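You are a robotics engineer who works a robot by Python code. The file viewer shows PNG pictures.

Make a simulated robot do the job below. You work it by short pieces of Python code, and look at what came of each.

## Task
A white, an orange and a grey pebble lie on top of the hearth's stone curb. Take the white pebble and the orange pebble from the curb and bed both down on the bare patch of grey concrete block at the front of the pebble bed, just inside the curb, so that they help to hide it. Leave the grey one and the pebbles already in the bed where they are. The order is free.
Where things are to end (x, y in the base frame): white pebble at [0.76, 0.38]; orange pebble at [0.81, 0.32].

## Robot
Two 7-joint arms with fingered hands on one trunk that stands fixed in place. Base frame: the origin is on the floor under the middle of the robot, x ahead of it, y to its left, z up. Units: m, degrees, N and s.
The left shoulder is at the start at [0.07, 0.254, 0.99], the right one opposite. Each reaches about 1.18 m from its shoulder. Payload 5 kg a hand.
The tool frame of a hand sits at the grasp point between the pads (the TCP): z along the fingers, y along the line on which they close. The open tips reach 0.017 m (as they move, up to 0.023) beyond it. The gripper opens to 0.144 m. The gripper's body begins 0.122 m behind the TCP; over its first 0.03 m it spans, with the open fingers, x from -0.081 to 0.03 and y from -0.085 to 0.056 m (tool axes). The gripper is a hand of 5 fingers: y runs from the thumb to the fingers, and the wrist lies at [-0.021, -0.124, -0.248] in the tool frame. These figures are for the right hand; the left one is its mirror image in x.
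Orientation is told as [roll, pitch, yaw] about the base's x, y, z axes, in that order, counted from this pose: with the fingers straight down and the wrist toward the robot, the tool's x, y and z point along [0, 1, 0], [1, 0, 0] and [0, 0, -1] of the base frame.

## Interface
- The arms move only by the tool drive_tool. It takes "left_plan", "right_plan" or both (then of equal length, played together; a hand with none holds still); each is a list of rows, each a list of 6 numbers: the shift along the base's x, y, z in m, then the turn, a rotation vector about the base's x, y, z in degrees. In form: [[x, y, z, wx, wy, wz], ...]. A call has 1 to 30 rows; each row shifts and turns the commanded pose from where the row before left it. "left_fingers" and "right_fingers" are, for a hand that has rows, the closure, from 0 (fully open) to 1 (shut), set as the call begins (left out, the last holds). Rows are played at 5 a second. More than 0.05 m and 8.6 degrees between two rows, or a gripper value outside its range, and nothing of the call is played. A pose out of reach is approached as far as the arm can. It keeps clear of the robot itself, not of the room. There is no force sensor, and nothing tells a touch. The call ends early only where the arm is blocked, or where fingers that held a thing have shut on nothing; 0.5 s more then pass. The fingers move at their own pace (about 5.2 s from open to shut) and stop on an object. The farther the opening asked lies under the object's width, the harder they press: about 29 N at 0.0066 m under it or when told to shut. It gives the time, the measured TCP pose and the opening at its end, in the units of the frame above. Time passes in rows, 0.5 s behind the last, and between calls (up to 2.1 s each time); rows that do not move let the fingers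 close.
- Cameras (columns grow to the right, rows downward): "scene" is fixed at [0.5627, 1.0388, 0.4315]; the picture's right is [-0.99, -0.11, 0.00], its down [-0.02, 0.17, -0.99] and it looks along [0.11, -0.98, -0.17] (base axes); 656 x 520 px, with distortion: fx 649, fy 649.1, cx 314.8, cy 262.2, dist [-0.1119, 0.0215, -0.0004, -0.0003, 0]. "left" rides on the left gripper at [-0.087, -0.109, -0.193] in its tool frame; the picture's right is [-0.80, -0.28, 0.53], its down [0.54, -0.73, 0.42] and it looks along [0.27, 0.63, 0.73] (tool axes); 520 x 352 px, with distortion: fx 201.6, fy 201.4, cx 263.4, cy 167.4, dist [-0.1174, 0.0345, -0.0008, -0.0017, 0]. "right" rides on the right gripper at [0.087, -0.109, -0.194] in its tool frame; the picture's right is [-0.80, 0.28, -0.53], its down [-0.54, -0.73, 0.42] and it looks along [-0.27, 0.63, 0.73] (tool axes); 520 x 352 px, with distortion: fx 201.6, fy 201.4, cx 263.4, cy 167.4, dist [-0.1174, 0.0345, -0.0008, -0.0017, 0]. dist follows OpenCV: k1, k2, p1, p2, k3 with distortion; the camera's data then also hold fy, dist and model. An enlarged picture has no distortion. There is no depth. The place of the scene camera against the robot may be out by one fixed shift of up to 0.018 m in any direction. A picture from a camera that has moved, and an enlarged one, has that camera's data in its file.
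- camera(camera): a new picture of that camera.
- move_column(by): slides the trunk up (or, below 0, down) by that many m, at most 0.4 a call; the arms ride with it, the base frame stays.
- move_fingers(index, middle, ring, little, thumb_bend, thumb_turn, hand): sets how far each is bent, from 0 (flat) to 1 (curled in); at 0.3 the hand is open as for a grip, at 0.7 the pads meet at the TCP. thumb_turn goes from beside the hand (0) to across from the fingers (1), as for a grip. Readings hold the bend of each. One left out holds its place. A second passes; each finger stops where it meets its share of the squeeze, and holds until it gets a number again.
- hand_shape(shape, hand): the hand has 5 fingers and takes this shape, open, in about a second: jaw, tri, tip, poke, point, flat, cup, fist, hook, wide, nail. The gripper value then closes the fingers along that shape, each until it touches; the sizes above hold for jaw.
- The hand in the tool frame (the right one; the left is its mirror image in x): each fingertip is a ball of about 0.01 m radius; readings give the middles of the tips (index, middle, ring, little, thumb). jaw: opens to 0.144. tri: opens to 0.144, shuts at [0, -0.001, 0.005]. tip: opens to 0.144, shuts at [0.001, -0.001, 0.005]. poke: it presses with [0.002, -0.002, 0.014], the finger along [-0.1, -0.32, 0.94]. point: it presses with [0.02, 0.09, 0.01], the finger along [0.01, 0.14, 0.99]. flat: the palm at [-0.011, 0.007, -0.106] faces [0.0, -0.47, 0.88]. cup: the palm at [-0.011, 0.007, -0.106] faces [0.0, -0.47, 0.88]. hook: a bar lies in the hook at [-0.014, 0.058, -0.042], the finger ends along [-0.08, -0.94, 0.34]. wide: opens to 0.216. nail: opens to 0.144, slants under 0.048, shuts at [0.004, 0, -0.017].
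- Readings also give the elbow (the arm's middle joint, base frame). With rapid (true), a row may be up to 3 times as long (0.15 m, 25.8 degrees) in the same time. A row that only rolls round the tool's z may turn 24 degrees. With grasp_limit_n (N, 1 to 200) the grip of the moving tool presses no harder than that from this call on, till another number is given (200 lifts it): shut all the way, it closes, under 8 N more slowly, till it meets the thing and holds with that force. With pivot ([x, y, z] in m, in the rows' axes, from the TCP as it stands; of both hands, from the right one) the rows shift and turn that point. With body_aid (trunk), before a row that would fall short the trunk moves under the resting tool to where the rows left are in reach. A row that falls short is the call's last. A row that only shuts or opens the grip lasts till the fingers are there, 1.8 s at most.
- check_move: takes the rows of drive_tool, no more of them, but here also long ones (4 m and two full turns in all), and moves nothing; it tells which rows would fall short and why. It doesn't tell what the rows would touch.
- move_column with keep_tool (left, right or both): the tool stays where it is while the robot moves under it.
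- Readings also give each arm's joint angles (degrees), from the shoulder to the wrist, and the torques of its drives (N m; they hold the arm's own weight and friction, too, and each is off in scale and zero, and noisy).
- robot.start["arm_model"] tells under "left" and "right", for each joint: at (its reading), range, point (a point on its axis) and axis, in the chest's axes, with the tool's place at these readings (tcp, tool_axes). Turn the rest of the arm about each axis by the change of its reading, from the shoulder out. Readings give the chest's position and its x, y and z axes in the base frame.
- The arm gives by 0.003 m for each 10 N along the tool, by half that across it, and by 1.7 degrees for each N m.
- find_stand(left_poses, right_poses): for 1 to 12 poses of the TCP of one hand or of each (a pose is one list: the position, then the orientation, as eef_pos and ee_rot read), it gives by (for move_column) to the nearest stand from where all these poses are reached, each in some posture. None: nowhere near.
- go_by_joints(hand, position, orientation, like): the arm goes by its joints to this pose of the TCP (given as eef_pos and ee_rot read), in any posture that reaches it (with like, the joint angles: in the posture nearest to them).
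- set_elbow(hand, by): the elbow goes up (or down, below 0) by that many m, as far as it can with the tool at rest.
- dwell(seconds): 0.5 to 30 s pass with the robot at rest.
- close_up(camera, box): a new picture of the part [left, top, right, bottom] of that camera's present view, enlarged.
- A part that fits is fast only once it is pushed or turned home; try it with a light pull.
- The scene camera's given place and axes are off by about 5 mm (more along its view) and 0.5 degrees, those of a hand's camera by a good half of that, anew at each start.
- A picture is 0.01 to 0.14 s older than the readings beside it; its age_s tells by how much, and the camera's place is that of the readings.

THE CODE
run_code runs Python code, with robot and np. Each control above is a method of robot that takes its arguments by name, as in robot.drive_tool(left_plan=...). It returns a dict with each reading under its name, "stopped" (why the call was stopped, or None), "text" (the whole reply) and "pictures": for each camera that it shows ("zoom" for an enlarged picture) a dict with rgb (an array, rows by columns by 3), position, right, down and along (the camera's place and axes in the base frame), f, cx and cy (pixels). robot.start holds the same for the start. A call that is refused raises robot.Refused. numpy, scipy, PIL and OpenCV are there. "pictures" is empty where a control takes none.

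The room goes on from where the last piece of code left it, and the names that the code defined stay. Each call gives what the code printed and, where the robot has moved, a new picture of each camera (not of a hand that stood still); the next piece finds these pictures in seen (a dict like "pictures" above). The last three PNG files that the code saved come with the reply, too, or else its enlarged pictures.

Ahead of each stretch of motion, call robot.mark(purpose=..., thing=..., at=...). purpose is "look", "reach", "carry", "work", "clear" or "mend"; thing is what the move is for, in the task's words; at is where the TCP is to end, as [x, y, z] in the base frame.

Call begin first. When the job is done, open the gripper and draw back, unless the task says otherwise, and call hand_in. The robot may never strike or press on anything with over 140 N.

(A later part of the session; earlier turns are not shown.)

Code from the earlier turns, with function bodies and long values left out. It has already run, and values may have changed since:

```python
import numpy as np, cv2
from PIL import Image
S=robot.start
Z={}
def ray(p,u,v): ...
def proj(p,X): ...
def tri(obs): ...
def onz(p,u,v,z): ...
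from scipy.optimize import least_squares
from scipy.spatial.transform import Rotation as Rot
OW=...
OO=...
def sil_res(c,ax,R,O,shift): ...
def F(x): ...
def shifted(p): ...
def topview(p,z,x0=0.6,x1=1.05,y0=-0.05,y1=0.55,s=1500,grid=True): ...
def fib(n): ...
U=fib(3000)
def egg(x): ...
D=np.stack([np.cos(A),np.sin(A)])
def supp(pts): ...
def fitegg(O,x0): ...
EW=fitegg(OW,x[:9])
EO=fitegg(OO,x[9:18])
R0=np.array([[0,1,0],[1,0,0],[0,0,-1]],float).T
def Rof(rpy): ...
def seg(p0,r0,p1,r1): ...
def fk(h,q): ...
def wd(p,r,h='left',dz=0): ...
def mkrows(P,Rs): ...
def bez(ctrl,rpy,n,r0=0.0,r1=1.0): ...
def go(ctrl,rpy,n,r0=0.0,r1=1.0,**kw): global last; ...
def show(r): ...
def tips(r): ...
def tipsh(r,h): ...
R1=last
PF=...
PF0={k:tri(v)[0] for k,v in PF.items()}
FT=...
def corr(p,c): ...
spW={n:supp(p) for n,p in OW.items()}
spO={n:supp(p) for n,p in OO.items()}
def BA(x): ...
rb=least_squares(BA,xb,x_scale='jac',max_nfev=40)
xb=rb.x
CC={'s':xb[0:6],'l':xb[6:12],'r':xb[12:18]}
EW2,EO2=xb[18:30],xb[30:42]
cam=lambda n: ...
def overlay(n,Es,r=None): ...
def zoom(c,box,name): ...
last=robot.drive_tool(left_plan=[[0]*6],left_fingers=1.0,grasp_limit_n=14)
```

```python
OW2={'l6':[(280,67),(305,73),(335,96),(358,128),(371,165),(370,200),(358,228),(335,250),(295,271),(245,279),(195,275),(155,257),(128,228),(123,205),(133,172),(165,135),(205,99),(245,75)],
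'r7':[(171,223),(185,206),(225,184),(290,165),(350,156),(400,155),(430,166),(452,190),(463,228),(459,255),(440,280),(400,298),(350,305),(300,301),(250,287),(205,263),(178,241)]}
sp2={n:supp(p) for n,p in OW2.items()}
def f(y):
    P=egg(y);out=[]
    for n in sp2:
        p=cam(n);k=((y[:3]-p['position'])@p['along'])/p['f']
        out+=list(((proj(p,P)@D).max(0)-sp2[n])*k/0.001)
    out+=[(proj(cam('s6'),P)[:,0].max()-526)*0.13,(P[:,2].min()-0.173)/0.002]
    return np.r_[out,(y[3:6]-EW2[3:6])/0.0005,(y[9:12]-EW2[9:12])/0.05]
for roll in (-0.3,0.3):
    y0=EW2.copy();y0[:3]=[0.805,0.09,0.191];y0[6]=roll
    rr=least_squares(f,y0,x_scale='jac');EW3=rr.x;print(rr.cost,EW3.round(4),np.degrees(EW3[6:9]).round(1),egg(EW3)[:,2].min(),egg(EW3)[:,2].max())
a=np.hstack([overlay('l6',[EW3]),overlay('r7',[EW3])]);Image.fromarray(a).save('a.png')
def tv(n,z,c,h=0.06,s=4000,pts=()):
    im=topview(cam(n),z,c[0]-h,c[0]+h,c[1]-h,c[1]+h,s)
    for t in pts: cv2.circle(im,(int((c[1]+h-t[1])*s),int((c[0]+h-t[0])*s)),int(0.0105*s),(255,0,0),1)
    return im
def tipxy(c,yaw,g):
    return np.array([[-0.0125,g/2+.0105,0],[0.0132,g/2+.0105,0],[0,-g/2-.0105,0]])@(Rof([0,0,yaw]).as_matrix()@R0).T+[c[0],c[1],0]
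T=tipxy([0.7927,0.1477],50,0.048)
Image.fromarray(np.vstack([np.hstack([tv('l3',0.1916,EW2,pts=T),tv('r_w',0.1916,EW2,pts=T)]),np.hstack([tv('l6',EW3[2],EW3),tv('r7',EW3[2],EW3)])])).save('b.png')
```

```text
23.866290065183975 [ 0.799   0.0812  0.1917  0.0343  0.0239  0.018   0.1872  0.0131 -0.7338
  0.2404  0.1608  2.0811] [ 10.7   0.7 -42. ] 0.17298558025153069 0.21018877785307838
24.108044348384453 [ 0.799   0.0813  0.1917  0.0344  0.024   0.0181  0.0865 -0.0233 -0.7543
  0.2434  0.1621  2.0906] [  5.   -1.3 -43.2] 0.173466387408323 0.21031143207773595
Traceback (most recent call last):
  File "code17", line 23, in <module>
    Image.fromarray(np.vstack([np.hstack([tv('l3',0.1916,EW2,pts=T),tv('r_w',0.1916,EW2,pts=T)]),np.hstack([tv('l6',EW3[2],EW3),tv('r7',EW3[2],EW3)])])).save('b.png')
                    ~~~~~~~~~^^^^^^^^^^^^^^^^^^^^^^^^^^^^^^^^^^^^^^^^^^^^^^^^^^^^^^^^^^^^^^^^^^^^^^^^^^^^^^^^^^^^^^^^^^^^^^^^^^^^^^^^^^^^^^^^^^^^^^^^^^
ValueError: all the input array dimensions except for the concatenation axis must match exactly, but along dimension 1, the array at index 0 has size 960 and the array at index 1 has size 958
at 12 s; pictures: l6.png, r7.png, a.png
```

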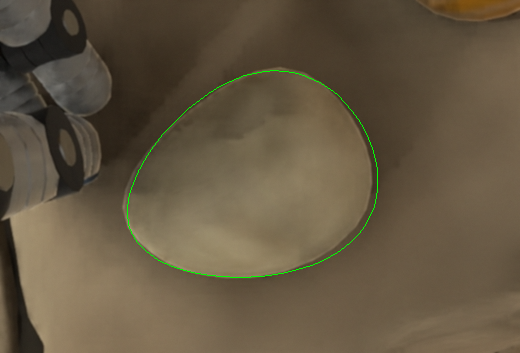

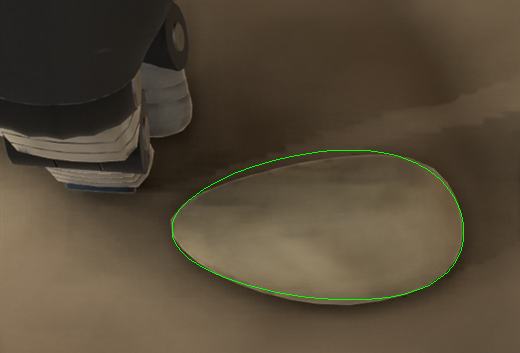

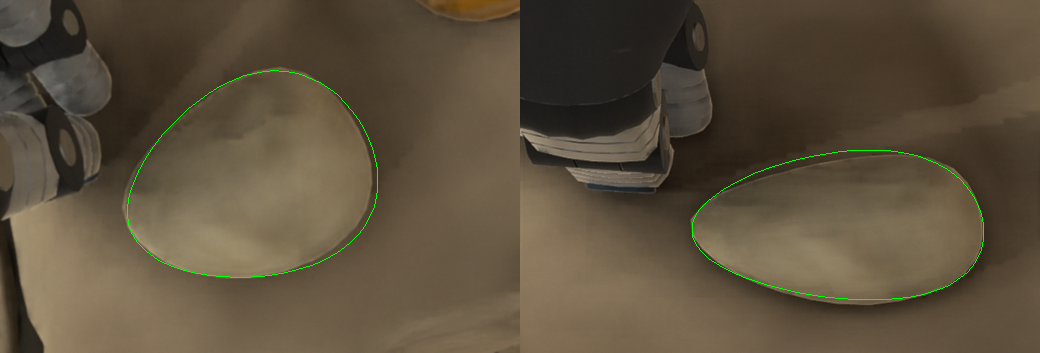

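```python
def tv(n,z,c,h=0.06,s=4000,pts=()):
    im=topview(cam(n),z,c[0]-h,c[0]+h,c[1]-h,c[1]+h,s)
    for t in pts: cv2.circle(im,(int((c[1]+h-t[1])*s),int((c[0]+h-t[0])*s)),int(0.0105*s),(255,0,0),1)
    return im[:478,:478]
Image.fromarray(np.vstack([np.hstack([tv('l3',0.1916,EW2,pts=T),tv('r_w',0.1916,EW2,pts=T)]),np.hstack([tv('l6',EW3[2],EW3),tv('r7',EW3[2],EW3)])])).save('b.png')
```

```text
at 12 s; pictures: b.png
```

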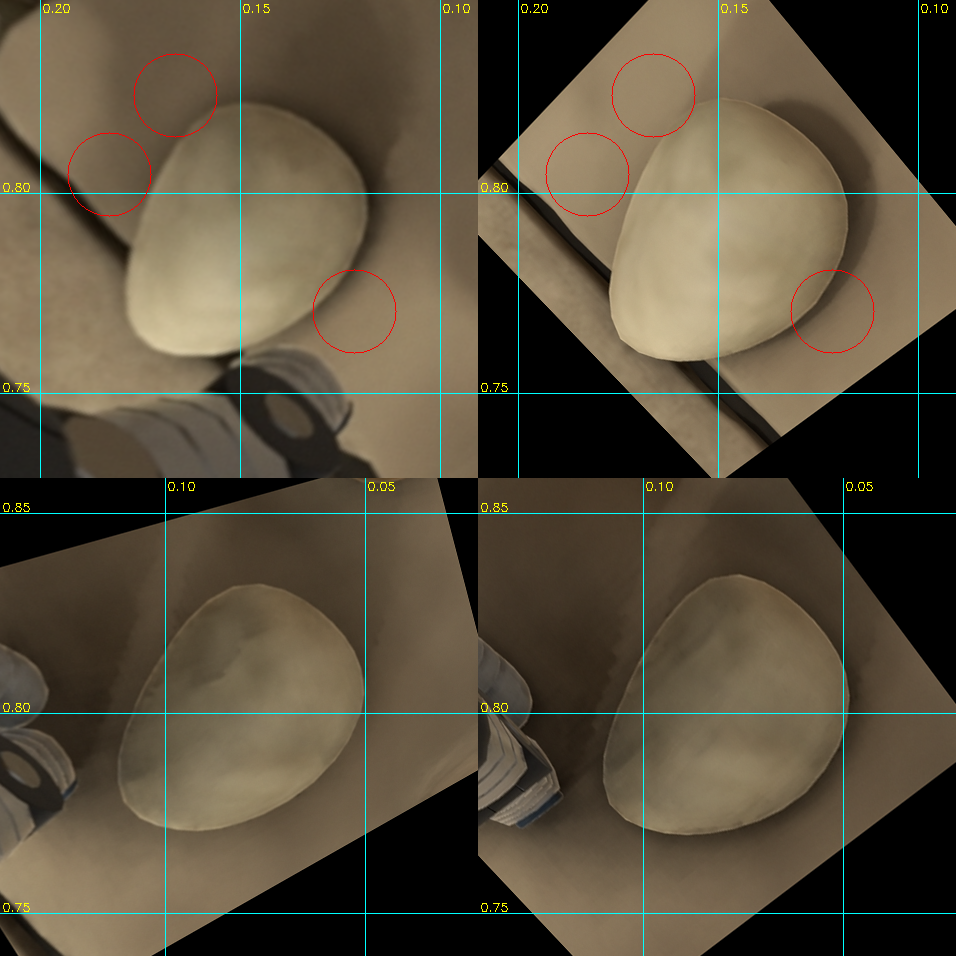

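```python
robot.mark(purpose='mend',thing='white pebble',at=[0.804,0.077,0.1965])
go([[0.792,0.152,0.26],[0.80,0.11,0.255],[0.804,0.0775,0.238]],[0,0,55],12,left_fingers=0.53,grasp_limit_n=5)
R3=last
zoom('left',[220,140,350,280],'l8');overlay('l8',[EW3],last)
zoom('scene',[170,255,270,335],'s8');overlay('s8',[EW3],last);
zoom('right',[20,80,170,180],'r8');overlay('r8',[EW3],last);
```

```text
{'stopped': None, 't': 14.6, 'left_eef_pos': [0.8049, 0.076, 0.2379], 'left_ee_rot': [0.3, -0.4, 54.9], 'left_finger_gap': 0.0654, 'left_shape': 'tri', 'left_bend': [0.51, 0.51, 0.95, 0.96, 0.52, 1.0], 'left_fingertips': [[-0.0125, 0.0439, 0.0048], [0.0125, 0.0441, 0.0058], [0.0352, -0.0088, -0.0792], [0.05, -0.013, -0.0877], [0.0, -0.0447, 0.0051]], 'left_joint angles': [33.9, -0.8, -40.9, 60.6, -16.6, -88.6, 91.2], 'left_joint torques': [44.67, -3.56, 4.36, 17.17, -3.07, 0.14, 0.22], 'left_elbow': [0.3513, 0.2265, 0.5367], "left joints allow a turn about the tool's z of": [160.0, -40.0], 'chest position': [0.0046, -0.0004, 0.9102]}
at 15 s; pictures: scene, left, l8.png, s8.png, r8.png
```

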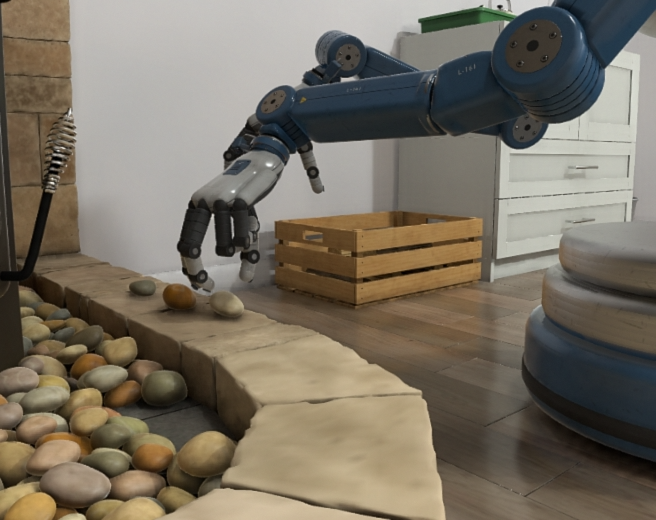

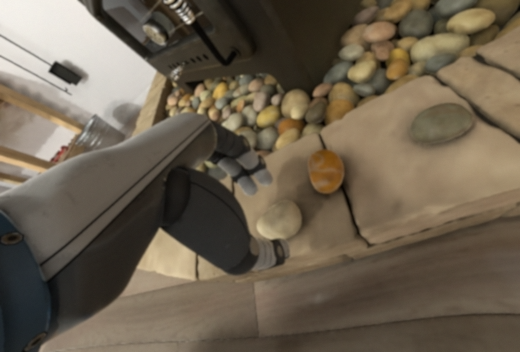

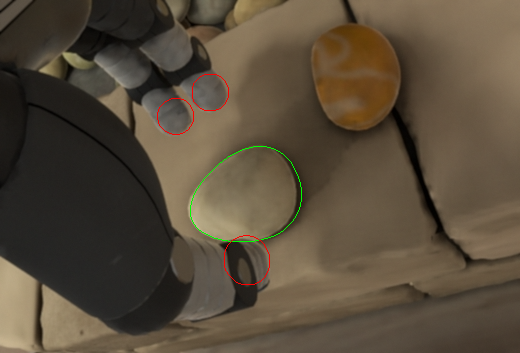

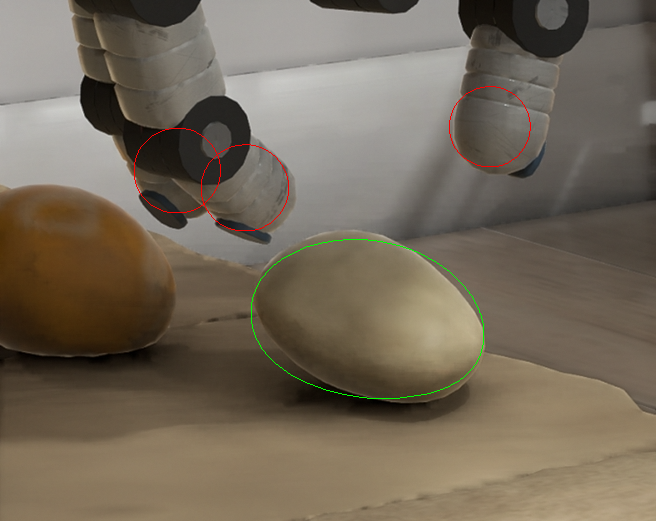

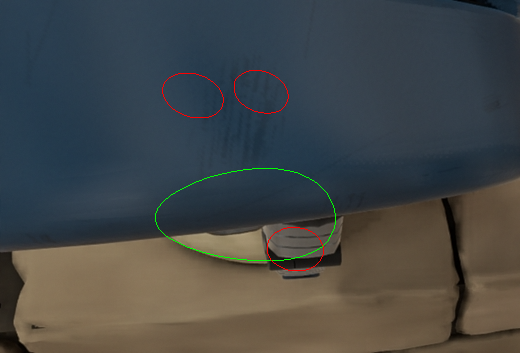

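```python
zoom('scene',[203,285,250,322],'s9');zoom('left',[250,190,310,248],'l9')
c=np.zeros((521,656+520,3),np.uint8);c[:,:656]=Z['s9']['rgb'];c[:353,656:]=Z['l9']['rgb']
Image.fromarray(np.clip(c*1.4,0,255).astype(np.uint8)).save('c.png')
```

```text
at 15 s; pictures: s9.png, l9.png, c.png
```

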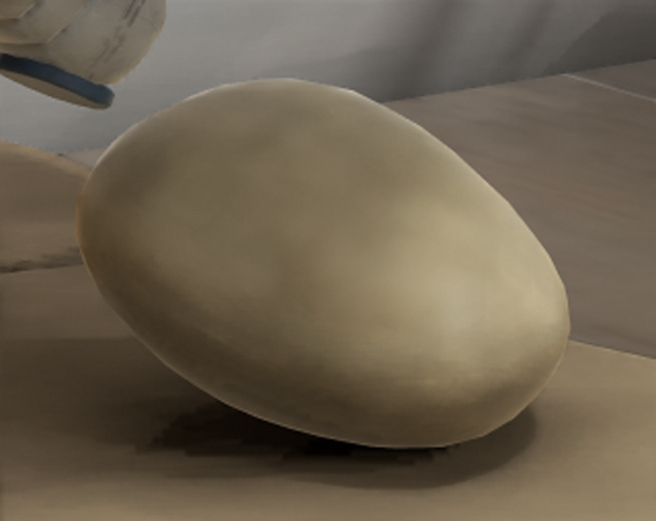

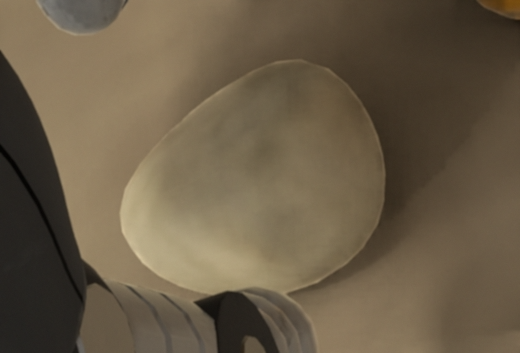

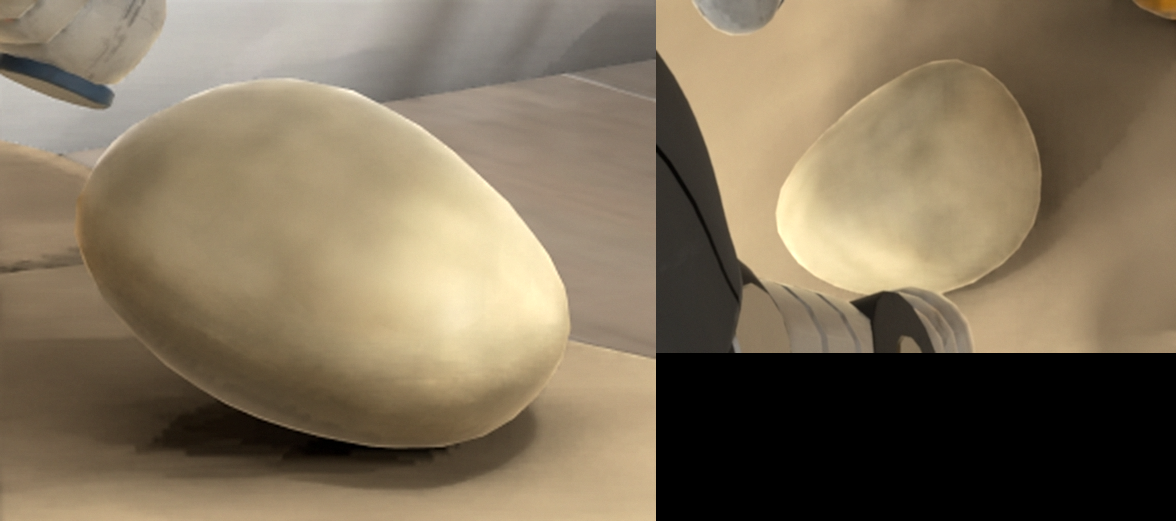

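```python
OW2['s9']=[(76,222),(83,188),(110,147),(160,112),(220,86),(280,78),(345,88),(410,120),(470,167),(520,222),(558,275),(570,325),(560,365),(530,402),(480,436),(420,448),(340,441),(260,418),(190,382),(130,330),(92,275)]
OW2['l9']=[(295,59),(328,68),(358,98),(378,137),(385,180),(378,220),(350,258),(310,284),(260,296),(205,292),(165,278),(135,252),(120,218),(126,185),(155,146),(200,105),(250,71)]
import itertools
MON=[m for m in itertools.product(range(5),repeat=3) if sum(m) in(3,4)]
def basis(U):
    cols=[];deg=[]
    for d in range(5):
        for m in itertools.product(range(5),repeat=3):
            if sum(m)==d and m[2]<2: cols.append(np.prod(U**np.array(m),1));deg.append(d)
    Q,_=np.linalg.qr(np.stack(cols,1));return Q*np.sqrt(len(U)),np.array(deg)
BS,DEG=basis(U)
def freefit(E,O1,O2=None,t2=None):
    P0=egg(E)-E[:3];names=list(O1)+list(O2 or {});sp={n:supp({**O1,**(O2 or {})}[n]) for n in names};cams={n:cam(n) for n in names}
    def shp(y):
        P=P0*(1+BS@y[:25])[:,None]
        return P+E[:3],Rot.from_rotvec(y[28:31]).apply(P)+y[25:28]
    def f(y):
        P1,P2=shp(y);out=[]
        for i,n in enumerate(names):
            P=P1 if n in O1 else P2;p=cams[n];k=((P.mean(0)-p['position'])@p['along'])/p['f']
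            out+=list((((proj(p,P)@D).max(0)-sp[n])*k+y[31+2*i:33+2*i]@D)/0.0006)
        return np.r_[out,y[:25]/np.array([.1,.01,.1,.04,.015])[DEG],y[28:31]/[.08,.08,.5],y[31:]/0.0007,(y[25:28]-(t2 if t2 is not None else 0))/0.02]
    y0=np.zeros(31+2*len(names))
    if t2 is not None:y0[25:28]=t2
    r=least_squares(f,y0,x_scale='jac',max_nfev=30);print(r.cost,r.x[25:28].round(4),np.degrees(r.x[28:31]).round(1),r.x[31:].round(4));return shp(r.x)
PW1,PW2=freefit(EW2,OW,OW2,EW3[:3])
PO,_=freefit(EO2,OO)
from scipy.spatial import ConvexHull
def com(P):
    h=ConvexHull(P);c=P.mean(0);T=P[h.simplices]-c;v=np.abs(np.linalg.det(T))/6;return c+(T.sum(1)/4*v[:,None]).sum(0)/v.sum(),v.sum()
for P in(PW1,PW2,PO):print(com(P),P[:,2].min(),P[:,2].max())
def contacts(P,c,rpy,r=0.0105):
    M=Rof(rpy).as_matrix()@R0;Q=(P-c)@M;out=[]
    for x_,z_,s in[(-0.0125,0.0055,1),(0.0128,0.0055,1),(0,0.005,-1)]:
        d2=(Q[:,0]-x_)**2+(Q[:,2]-z_)**2;m=d2<r*r
        if not m.any():return None
        y=s*Q[m,1]+np.sqrt(r*r-d2[m]);w=np.exp((y-y.max())/0.0003);q=(Q[m]*w[:,None]).sum(0)/w.sum()
        b=np.array([x_,s*y.max(),z_]);n=(q-b)/np.linalg.norm(q-b);out.append((q,n))
    return out
def rep(P,c,rpy):
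    print(c,rpy,[((q*1000).round(0).tolist(),n.round(2).tolist()) for q,n in contacts(P,np.array(c),rpy)])
rep(PW1,[0.7927,0.1477,0.1948],[0,0,50])
rep(PW2,[0.804,0.0775,0.1965],[0,0,55]);rep(PW2,[0.804,0.0775,0.2],[0,0,55])
def sect(P,c,rpy,s=5000):
    Q=(P-c)@(Rof(rpy).as_matrix()@R0);im=np.full((400,1000,3),255,np.uint8)
    for x_,col in[(-0.0125,(255,0,0)),(0.0128,(0,160,0)),(0,(0,0,255))]:
        q=Q[np.abs(Q[:,0]-x_)<0.0012];cv2.polylines(im,[cv2.convexHull((q[:,1:]*s+[250,200]).astype(np.int32))],True,col,1)
    cv2.line(im,(0,200+int(.0053*s)),(500,200+int(.0053*s)),(0,0,0),1)
    q=Q[np.abs(Q[:,2]-.0053)<0.002];cv2.polylines(im,[cv2.convexHull((q[:,[1,0]]*s+[750,200]).astype(np.int32))],True,(0,0,0),1)
    for x_,col in[(-0.0125,(255,0,0)),(0.0128,(0,160,0)),(0,(0,0,255))]:cv2.line(im,(500,200+int(x_*s)),(1000,200+int(x_*s)),col,1)
    return im
Image.fromarray(np.vstack([sect(PW1,[0.7927,0.1477,0.1948],[0,0,50]),sect(PW2,[0.804,0.0775,0.1965],[0,0,55]),sect(PO,[0.886,0.0506,0.2],[0,0,-58])])).save('c.png')
```

```text
30.762157069523376 [0.7987 0.0818 0.1922] [-2.7  1.3 -7.8] [ 0.0002  0.0001 -0.0003  0.0005  0.0005  0.0001 -0.0001 -0.0002 -0.0005
 -0.0001  0.001   0.0005  0.0003  0.0006 -0.0014 -0.0003]
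33.85793256981833 [ 0.  0. -0.] [-0.  0.  0.] [ 0.0004 -0.     -0.0006 -0.0002 -0.0002  0.0003 -0.0009 -0.0003  0.0003
 -0.0003]
(array([0.79022474, 0.14821376, 0.19175319]), np.float64(6.463553473626385e-05)) 0.1727706775491141 0.212389581151371
(array([0.8001986 , 0.07976998, 0.19243521]), np.float64(6.463553473626385e-05)) 0.17367791723097792 0.21312375743387105
(array([0.88702553, 0.05078135, 0.19602206]), np.float64(5.197372627034486e-05)) 0.17506917622979515 0.2180703185137119
[0.7927, 0.1477, 0.1948] [0, 0, 50] [([-11.0, 22.0, 2.0], [0.17, -0.94, -0.29]), ([11.0, 21.0, 5.0], [-0.18, -0.98, -0.08]), ([-0.0, -24.0, 6.0], [-0.01, 0.99, 0.14])]
[0.804, 0.0775, 0.1965] [0, 0, 55] [([-10.0, 21.0, 3.0], [0.26, -0.95, -0.19]), ([12.0, 23.0, 6.0], [-0.04, -1.0, 0.05]), ([-1.0, -25.0, 6.0], [-0.06, 0.99, 0.12])]
[0.804, 0.0775, 0.2] [0, 0, 55] [([-10.0, 21.0, 5.0], [0.24, -0.97, -0.03]), ([12.0, 23.0, 8.0], [-0.07, -0.97, 0.21]), ([-1.0, -24.0, 8.0], [-0.08, 0.97, 0.24])]
at 15 s; pictures: c.png
```

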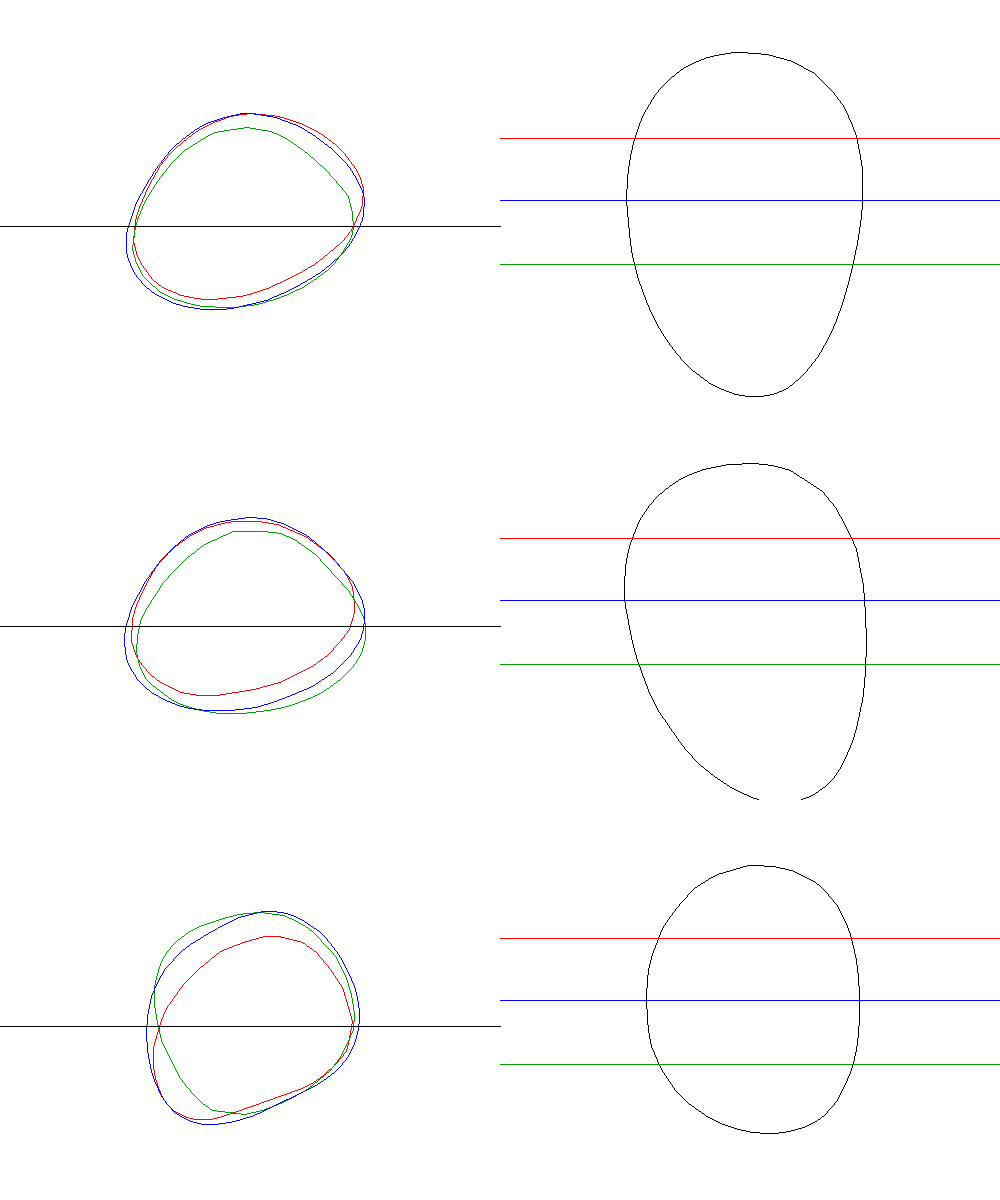

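```python
for c,rpy in [([0.8025,0.0785,0.1985],[0,-6,48]),([0.8025,0.0785,0.1985],[-3,-6,46]),([0.803,0.078,0.1985],[-3,-6,48])]:
    rep(PW2,c,rpy)
robot.mark(purpose='mend',thing='white pebble',at=[0.8025,0.0785,0.1985])
go([[0.8018,0.0795,0.1988]],[-3,-6,47],6)
last=robot.drive_tool(left_plan=[[0]*6],left_fingers=1-0.045/0.142,grasp_limit_n=5);show(last)
zoom('left',[230,150,310,235],'l10');overlay('l10',[PW2],last)
zoom('scene',[185,270,270,335],'s10');overlay('s10',[PW2],last);
zoom('right',[25,90,135,165],'r10');overlay('r10',[PW2],last);
```

```text
[0.8025, 0.0785, 0.1985] [0, -6, 48] [([-11.0, 22.0, 5.0], [0.16, -0.99, -0.06]), ([11.0, 21.0, 7.0], [-0.18, -0.97, 0.17]), ([-0.0, -25.0, 7.0], [-0.04, 0.98, 0.18])]
[0.8025, 0.0785, 0.1985] [-3, -6, 46] [([-11.0, 22.0, 5.0], [0.15, -0.99, -0.04]), ([11.0, 21.0, 7.0], [-0.19, -0.97, 0.14]), ([-0.0, -25.0, 7.0], [-0.01, 0.98, 0.19])]
[0.803, 0.078, 0.1985] [-3, -6, 48] [([-11.0, 22.0, 5.0], [0.18, -0.98, -0.04]), ([11.0, 21.0, 7.0], [-0.16, -0.98, 0.14]), ([-0.0, -25.0, 7.0], [-0.02, 0.98, 0.18])]
{'stopped': None, 't': 16.8, 'left_eef_pos': [0.8011, 0.0784, 0.1996], 'left_ee_rot': [-2.7, -6.1, 46.9], 'left_finger_gap': 0.0655, 'left_shape': 'tri', 'left_bend': [0.51, 0.51, 0.95, 0.96, 0.52, 1.0], 'left_fingertips': [[-0.0125, 0.0439, 0.0048], [0.0125, 0.0441, 0.0058], [0.0352, -0.0088, -0.0792], [0.05, -0.013, -0.0877], [0.0, -0.0447, 0.0051]], 'left_joint angles': [30.4, 1.6, -45.3, 61.3, -21.4, -79.3, 92.7], 'left_joint torques': [42.74, -3.96, 4.67, 16.87, -3.31, 0.1, 0.21], 'left_elbow': [0.3271, 0.2421, 0.5167], "left joints allow a turn about the tool's z of": [100.0, -50.0], 'chest position': [0.0045, -0.0004, 0.9101]}
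{'stopped': None, 't': 22.0, 'left_eef_pos': [0.8008, 0.0763, 0.1984], 'left_ee_rot': [-2.7, -5.9, 46.9], 'left_finger_gap': 0.0623, 'left_shape': 'tri', 'left_bend': [0.53, 0.54, 1.0, 1.0, 0.53, 1.0], 'left_fingertips': [[-0.0124, 0.0396, 0.0054], [0.0129, 0.04, 0.005], [0.0347, -0.0075, -0.0916], [0.052, -0.0088, -0.0991], [0.0002, -0.0425, 0.004]], 'left_joint angles': [30.4, 1.5, -45.3, 61.2, -21.3, -79.3, 92.7], 'left_joint torques': [46.3, -1.61, 5.57, 16.82, -5.07, 0.26, 0.44], 'left_elbow': [0.3281, 0.239, 0.5178], "left joints allow a turn about the tool's z of": [100.0, -50.0], 'chest position': [0.0045, -0.0004, 0.9101]}
at 24 s; pictures: scene, left, l10.png, s10.png, r10.png
```

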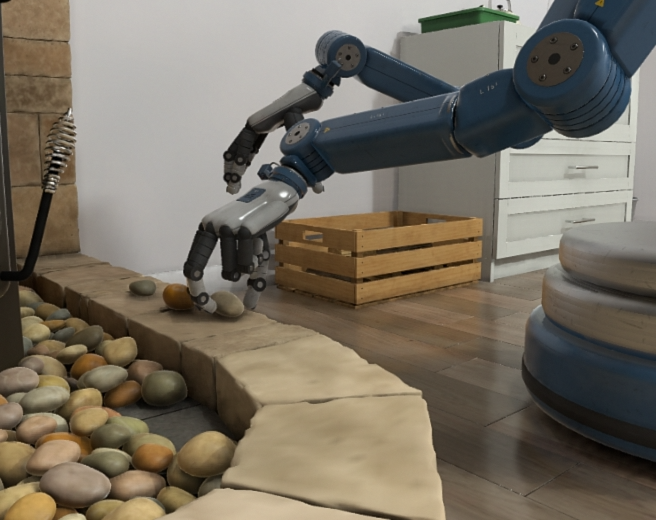

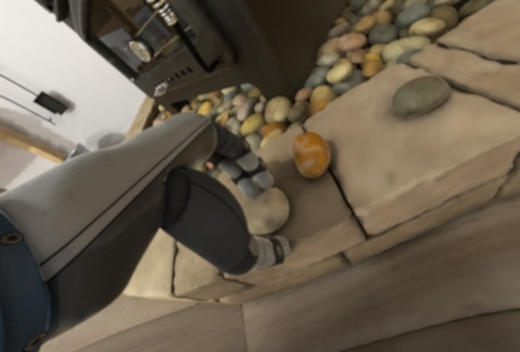

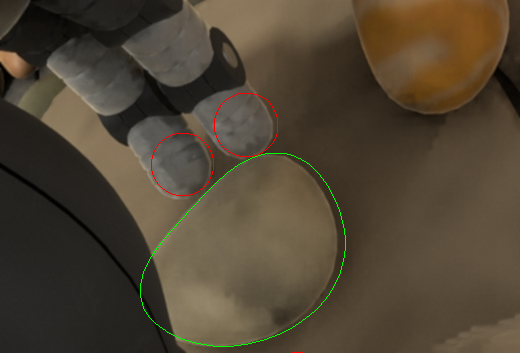

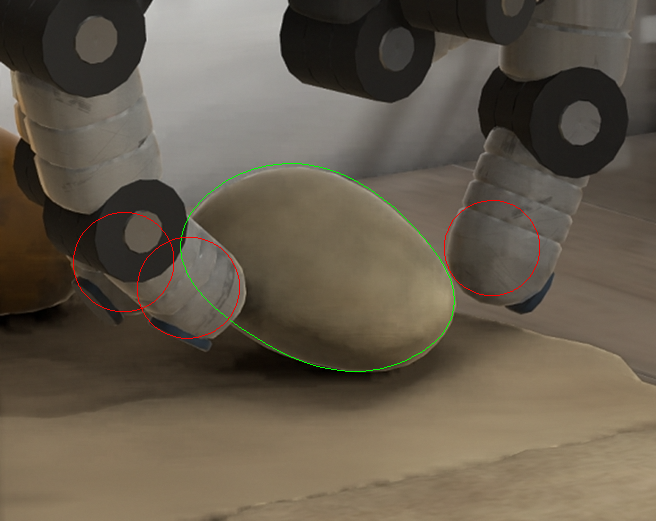

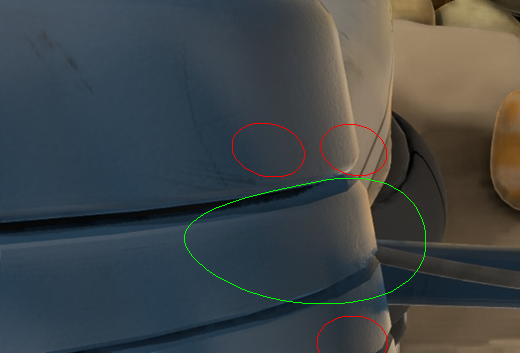

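```python
r=robot.camera(camera='left');print(r['text']);print(last['text'][-600:])
zoom('left',[220,150,330,285],'l11');overlay('l11',[PW2],last)
zoom('scene',[185,270,270,335],'s11');overlay('s11',[PW2],last);
```

```text
taken
e: jaw
right_bend: [0.3, 0.3, 0.3, 0.3, 0.3, 0.97]
right_fingertips: [[0.0095, 0.0815, 0.0052], [-0.0158, 0.0823, 0.0059], [-0.0394, 0.0825, 0.0003], [-0.061, 0.08, -0.0265], [0.0003, -0.0831, 0.0032]]
right_joint angles: [22.3, 19.9, -28.1, 98.8, 10.0, -76.3, 30.2]
right_joint torques: [35.89, 3.09, 9.55, 19.05, -0.98, 2.25, 0.08]
right_elbow: [0.2689, -0.399, 0.5103]
left joints allow a turn about the tool's z of: [100.0, -50.0]
trunk travel left (down, up): [-0.007, 0.933]
chest position: [0.0045, -0.0004, 0.9101]
chest axes: [[1.0, 0.0, -0.0054], [0.0, 1.0, 0.0009], [0.0054, -0.0009, 1.0]]
at 26 s; pictures: l11.png, s11.png
```

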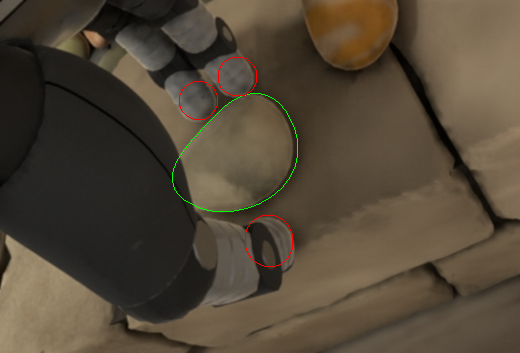

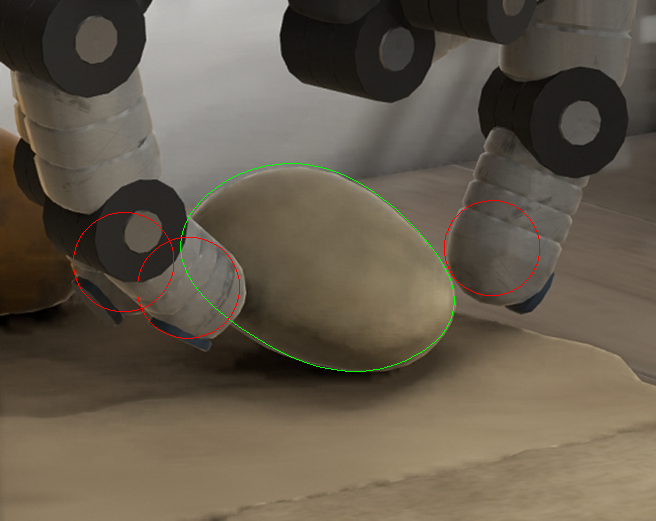

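```python
def jac(q):
    q=np.array(q,float);p0,Rr,_=fk('left',q);J=np.zeros((6,7))
    for i in range(7):
        d=q.copy();d[i]+=0.01;p,R_,_=fk('left',d);J[:3,i]=(p-p0)/np.radians(.01);J[3:,i]=Rot.from_matrix(R_@Rr.T).as_rotvec()/np.radians(.01)
    return J
J=jac(last['left_joint angles']);print(J.round(2))
dt=np.array(last['left_joint torques'])-[42.74,-3.96,4.67,16.87,-3.31,0.1,0.21]
w=1/np.array([1,1,.5,.5,.2,.15,.05])
Fx=np.linalg.lstsq(-J[:3].T*w[:,None],dt*w,rcond=None)[0];print('ext force',Fx,(-J[:3].T@Fx).round(2),dt)
print(tips(last).round(4)); print(fk('left',last['left_joint angles'])[2]+last['chest position'])
zoom('scene',[235,285,280,322],'s12')
zoom('scene',[190,40,400,230],'s13')
Image.fromarray(robot.camera(camera='right')['pictures']['right']['rgb']).save('r13.png')
```

```text
[[ 0.7   0.09  0.17  0.16 -0.15  0.18  0.05]
 [-0.    0.98  0.27 -0.37 -0.17 -0.21 -0.02]
 [ 0.73 -0.15  0.11  0.43 -0.15  0.02  0.02]
 [-0.    0.86 -0.51 -0.6  -0.78 -0.51 -0.5 ]
 [-1.   -0.   -0.03 -0.7   0.61 -0.52 -0.47]
 [-0.    0.51  0.86 -0.38  0.12 -0.69  0.73]]
ext force [-4.73118846 -3.15104884 -1.49937511] [ 4.43  3.28  1.82  0.24 -1.46  0.24  0.17] [ 3.56  2.35  0.9  -0.05 -1.76  0.16  0.23]
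[[0.8373 0.0968 0.1977]
 [0.8191 0.1144 0.1969]
 [0.7609 0.0907 0.287 ]
 [0.7467 0.1013 0.2935]
 [0.7722 0.0457 0.19  ]]
[[ 0.071       0.1699      0.911     ]
 [ 0.07101289  0.25189999  0.91110753]
 [ 0.1424463   0.25578811  0.79032686]
 [ 0.33084961  0.23972617  0.52042692]
 [ 0.44448482  0.16830682  0.47217824]
 [ 0.67473253 -0.01088074  0.43821133]
 [ 0.70212631  0.01520512  0.39817236]]
at 30 s; pictures: s12.png, s13.png, r13.png
```

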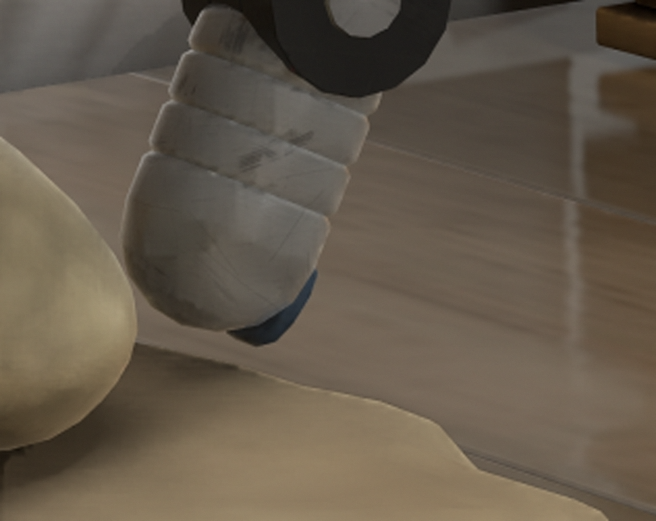

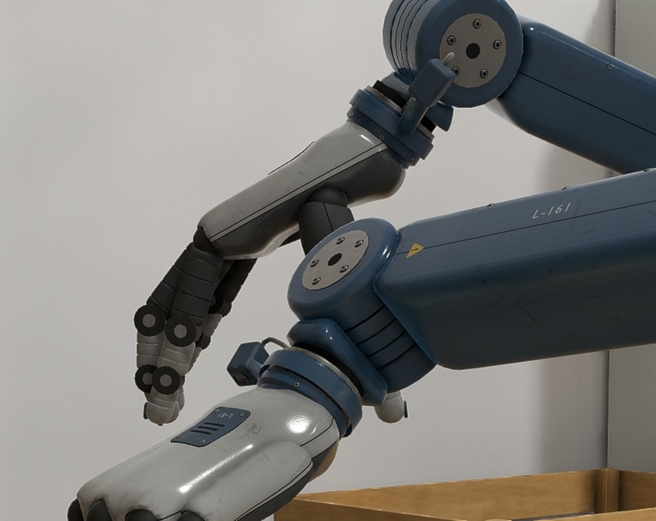

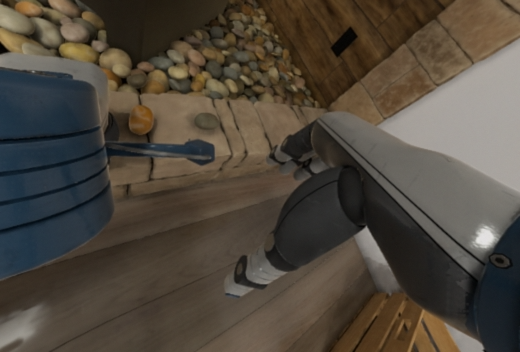

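```python
go([[0.8025,0.0795,0.1998]],[-3,-3,47],3,left_fingers=1-0.044/0.142,grasp_limit_n=5)
zoom('left',[220,150,330,285],'l11');overlay('l11',[PW2],last)
zoom('scene',[185,270,270,335],'s11');overlay('s11',[PW2],last);
```

```text
{'stopped': None, 't': 32.6, 'left_eef_pos': [0.8011, 0.0777, 0.2004], 'left_ee_rot': [-2.7, -3.4, 46.9], 'left_finger_gap': 0.0498, 'left_shape': 'tri', 'left_bend': [0.55, 0.55, 0.95, 0.96, 0.57, 1.0], 'left_fingertips': [[-0.0127, 0.0361, 0.0056], [0.0128, 0.0362, 0.0063], [0.0348, -0.0104, -0.0786], [0.0516, -0.0115, -0.0875], [0.0004, -0.0351, 0.0047]], 'left_joint angles': [30.7, 1.7, -43.8, 61.5, -18.8, -79.1, 90.8], 'left_joint torques': [42.26, -3.13, 4.43, 17.01, -3.39, 0.23, 0.3], 'left_elbow': [0.3313, 0.2445, 0.5202], "left joints allow a turn about the tool's z of": [150.0, -50.0], 'chest position': [0.0045, -0.0003, 0.9101]}
at 33 s; pictures: scene, left, l11.png, s11.png
```

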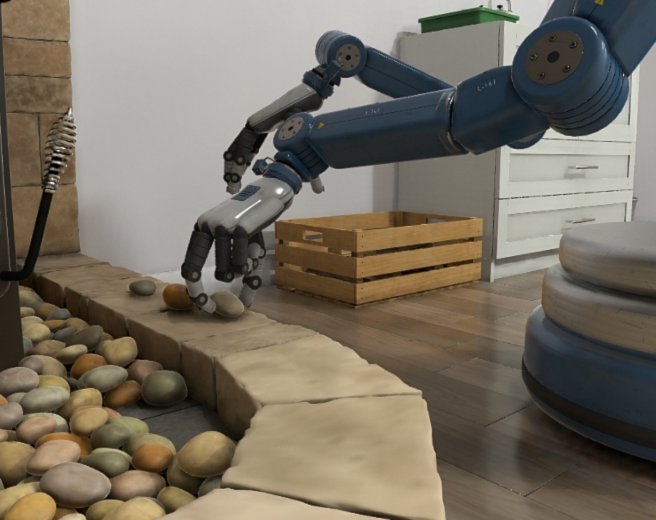

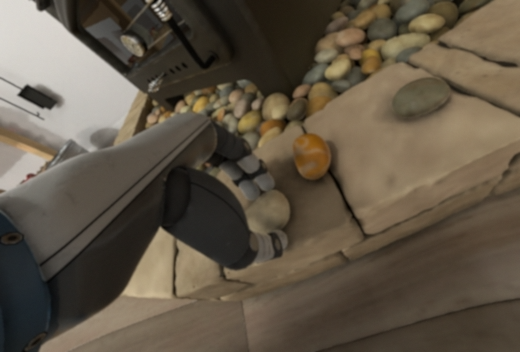

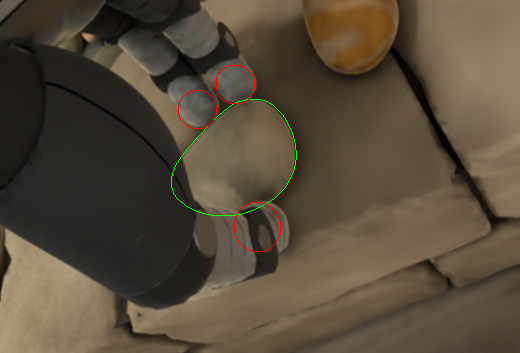

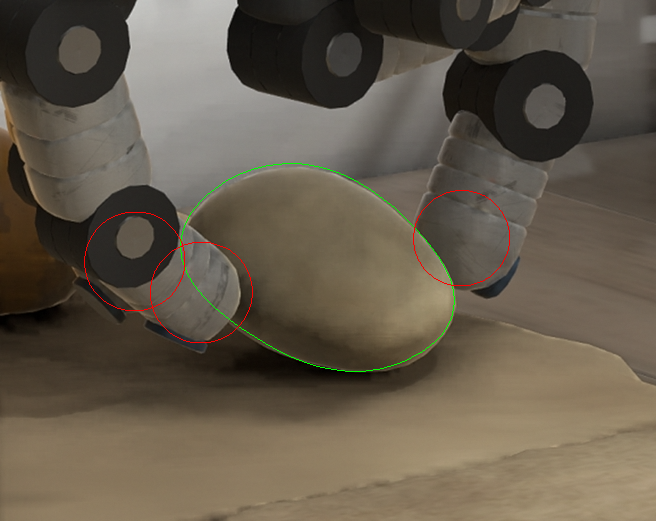

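```python
last=robot.drive_tool(left_plan=[[0]*6]*3,left_fingers=1-0.034/0.142,grasp_limit_n=5);show(last)
zoom('left',[220,150,330,285],'l11');overlay('l11',[PW2],last)
zoom('scene',[185,270,270,335],'s11');overlay('s11',[PW2],last);
```

```text
{'stopped': None, 't': 34.3, 'left_eef_pos': [0.8011, 0.0776, 0.2004], 'left_ee_rot': [-2.8, -3.4, 47.0], 'left_finger_gap': 0.0403, 'left_shape': 'tri', 'left_bend': [0.58, 0.59, 1.0, 1.0, 0.59, 1.0], 'left_fingertips': [[-0.0117, 0.0301, 0.0049], [0.0123, 0.0298, 0.0053], [0.035, -0.0093, -0.0913], [0.0512, -0.0099, -0.0972], [0.0001, -0.0303, 0.0036]], 'left_joint angles': [30.7, 1.7, -43.8, 61.5, -18.8, -79.1, 90.8], 'left_joint torques': [42.78, -3.58, 4.61, 16.55, -3.08, 0.17, 0.21], 'left_elbow': [0.3313, 0.2445, 0.5202], "left joints allow a turn about the tool's z of": [150.0, -50.0], 'chest position': [0.0045, -0.0004, 0.9101]}
at 34 s; pictures: scene, left, l11.png, s11.png
```

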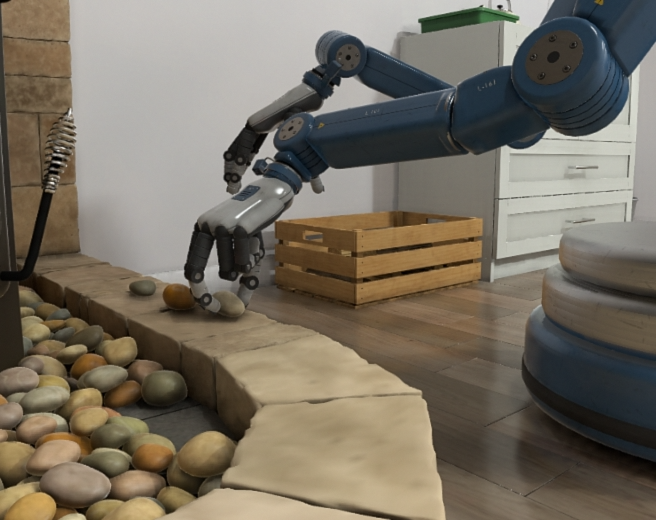

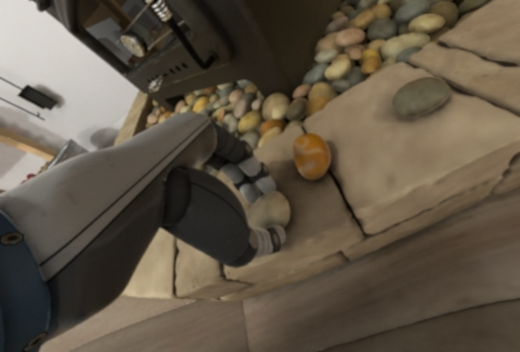

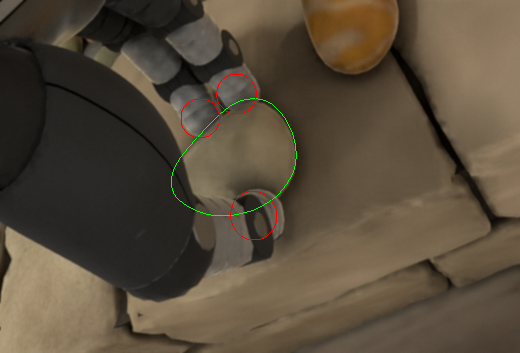

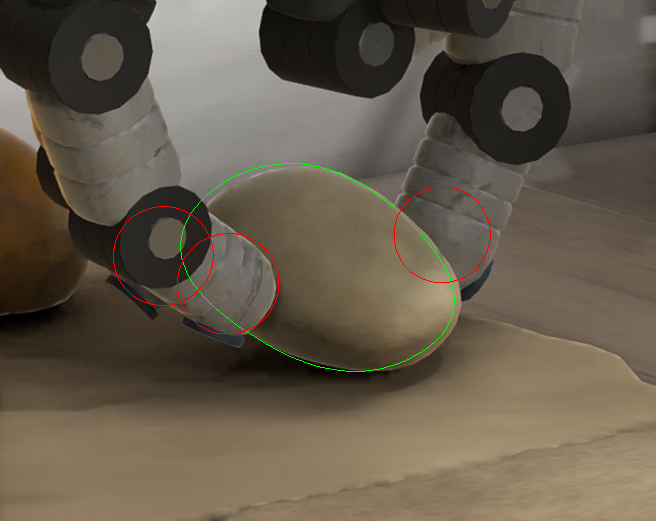

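```python
RG=last
robot.mark(purpose='carry',thing='white pebble',at=[0.768,0.378,0.131])
go([[0.8025,0.0805,0.225]],[-3,-3,47],5)
def held(P,r0,r1):
    return (Rof(r1['left_ee_rot'])*Rof(r0['left_ee_rot']).inv()).apply(P-r0['left_eef_pos'])+r1['left_eef_pos']
zoom('left',[220,150,330,285],'l11');overlay('l11',[held(PW2,RG,last)],last)
zoom('scene',[185,260,270,325],'s11');overlay('s11',[held(PW2,RG,last)],last);
```

```text
{'stopped': None, 't': 35.8, 'left_eef_pos': [0.8021, 0.0779, 0.226], 'left_ee_rot': [-2.8, -3.4, 47.0], 'left_finger_gap': 0.0353, 'left_shape': 'tri', 'left_bend': [0.59, 0.6, 0.95, 0.96, 0.6, 1.0], 'left_fingertips': [[-0.0109, 0.0295, 0.0058], [0.0124, 0.0282, 0.0058], [0.0352, -0.0093, -0.0783], [0.051, -0.0114, -0.0876], [0.0002, -0.0281, 0.0032]], 'left_joint angles': [30.6, 2.4, -43.1, 65.5, -18.4, -82.0, 88.9], 'left_joint torques': [43.29, -3.3, 4.82, 16.94, -3.29, 0.26, 0.24], 'left_elbow': [0.3291, 0.2481, 0.5191], "left joints allow a turn about the tool's z of": [160.0, -60.0], 'chest position': [0.0045, -0.0003, 0.9101]}
at 36 s; pictures: scene, left, l11.png, s11.png
```

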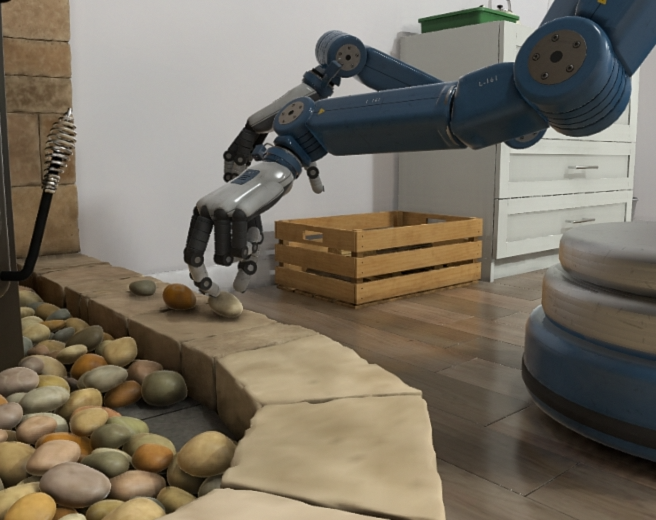

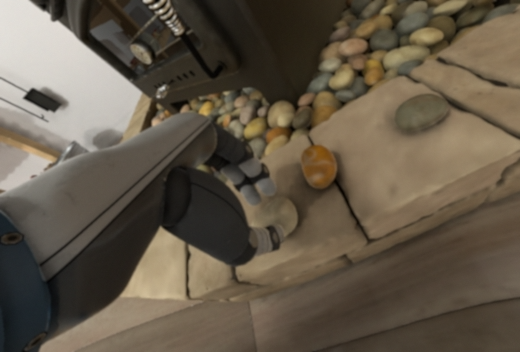

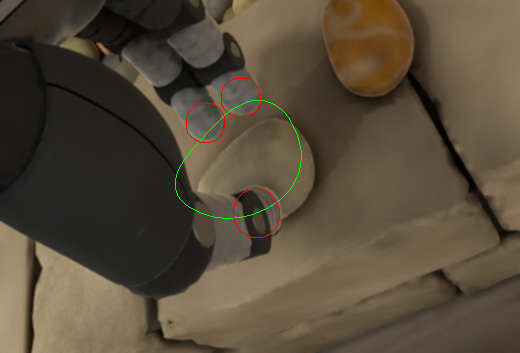

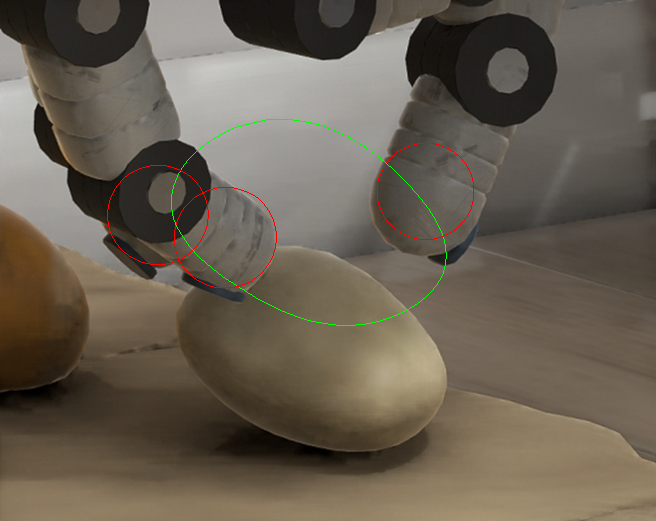

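```python
zoom('left',[245,175,315,250],'l12');overlay('l12',[PW2],last)
zoom('scene',[203,285,250,322],'s12');overlay('s12',[PW2],last);
zoom('right',[25,90,135,165],'r12');overlay('r12',[PW2],last);
for yaw in (40,47,55,62,70):
    for c in ([0.8025,0.0785,0.196],[0.8005,0.080,0.196]):
        rep(PW2,c,[0,0,yaw])
rep(PW2,RG['left_eef_pos'],RG['left_ee_rot'])
```

```text
[0.8025, 0.0785, 0.196] [0, 0, 40] [([-11.0, 23.0, 3.0], [0.17, -0.95, -0.25]), ([10.0, 21.0, 5.0], [-0.22, -0.97, -0.04]), ([0.0, -24.0, 6.0], [0.01, 0.99, 0.14])]
[0.8005, 0.08, 0.196] [0, 0, 40] [([-11.0, 24.0, 3.0], [0.11, -0.96, -0.24]), ([10.0, 21.0, 5.0], [-0.24, -0.97, -0.02]), ([-0.0, -24.0, 7.0], [-0.02, 0.99, 0.15])]
[0.8025, 0.0785, 0.196] [0, 0, 47] [([-10.0, 22.0, 3.0], [0.19, -0.95, -0.23]), ([11.0, 22.0, 5.0], [-0.14, -0.99, -0.0]), ([-0.0, -24.0, 6.0], [-0.04, 0.99, 0.13])]
[0.8005, 0.08, 0.196] [0, 0, 47] [([-11.0, 23.0, 3.0], [0.14, -0.97, -0.22]), ([11.0, 22.0, 6.0], [-0.17, -0.99, 0.02]), ([-1.0, -24.0, 6.0], [-0.08, 0.99, 0.14])]
[0.8025, 0.0785, 0.196] [0, 0, 55] [([-10.0, 22.0, 3.0], [0.23, -0.95, -0.2]), ([12.0, 23.0, 6.0], [-0.06, -1.0, 0.04]), ([-1.0, -25.0, 6.0], [-0.09, 0.99, 0.11])]
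[0.8005, 0.08, 0.196] [0, 0, 55] [([-11.0, 22.0, 4.0], [0.19, -0.97, -0.18]), ([12.0, 23.0, 6.0], [-0.08, -0.99, 0.06]), ([-1.0, -25.0, 6.0], [-0.13, 0.98, 0.12])]
[0.8025, 0.0785, 0.196] [0, 0, 62] [([-10.0, 21.0, 4.0], [0.28, -0.95, -0.17]), ([13.0, 25.0, 6.0], [0.01, -1.0, 0.07]), ([-1.0, -25.0, 6.0], [-0.12, 0.99, 0.09])]
[0.8005, 0.08, 0.196] [0, 0, 62] [([-10.0, 21.0, 4.0], [0.24, -0.96, -0.15]), ([13.0, 24.0, 6.0], [-0.02, -1.0, 0.09]), ([-2.0, -25.0, 6.0], [-0.17, 0.98, 0.1])]
[0.8025, 0.0785, 0.196] [0, 0, 70] [([-9.0, 21.0, 4.0], [0.35, -0.93, -0.13]), ([14.0, 27.0, 7.0], [0.08, -0.99, 0.1]), ([-2.0, -26.0, 6.0], [-0.15, 0.99, 0.07])]
[0.8005, 0.08, 0.196] [0, 0, 70] [([-9.0, 21.0, 4.0], [0.32, -0.94, -0.1]), ([13.0, 26.0, 7.0], [0.04, -0.99, 0.11]), ([-2.0, -26.0, 6.0], [-0.2, 0.98, 0.08])]
[0.8011, 0.0776, 0.2004] [-2.8, -3.4, 47.0] [([-11.0, 24.0, 6.0], [0.15, -0.99, 0.03]), ([11.0, 23.0, 8.0], [-0.18, -0.96, 0.22]), ([-0.0, -23.0, 8.0], [-0.04, 0.96, 0.28])]
at 36 s; pictures: l12.png, s12.png, r12.png
```

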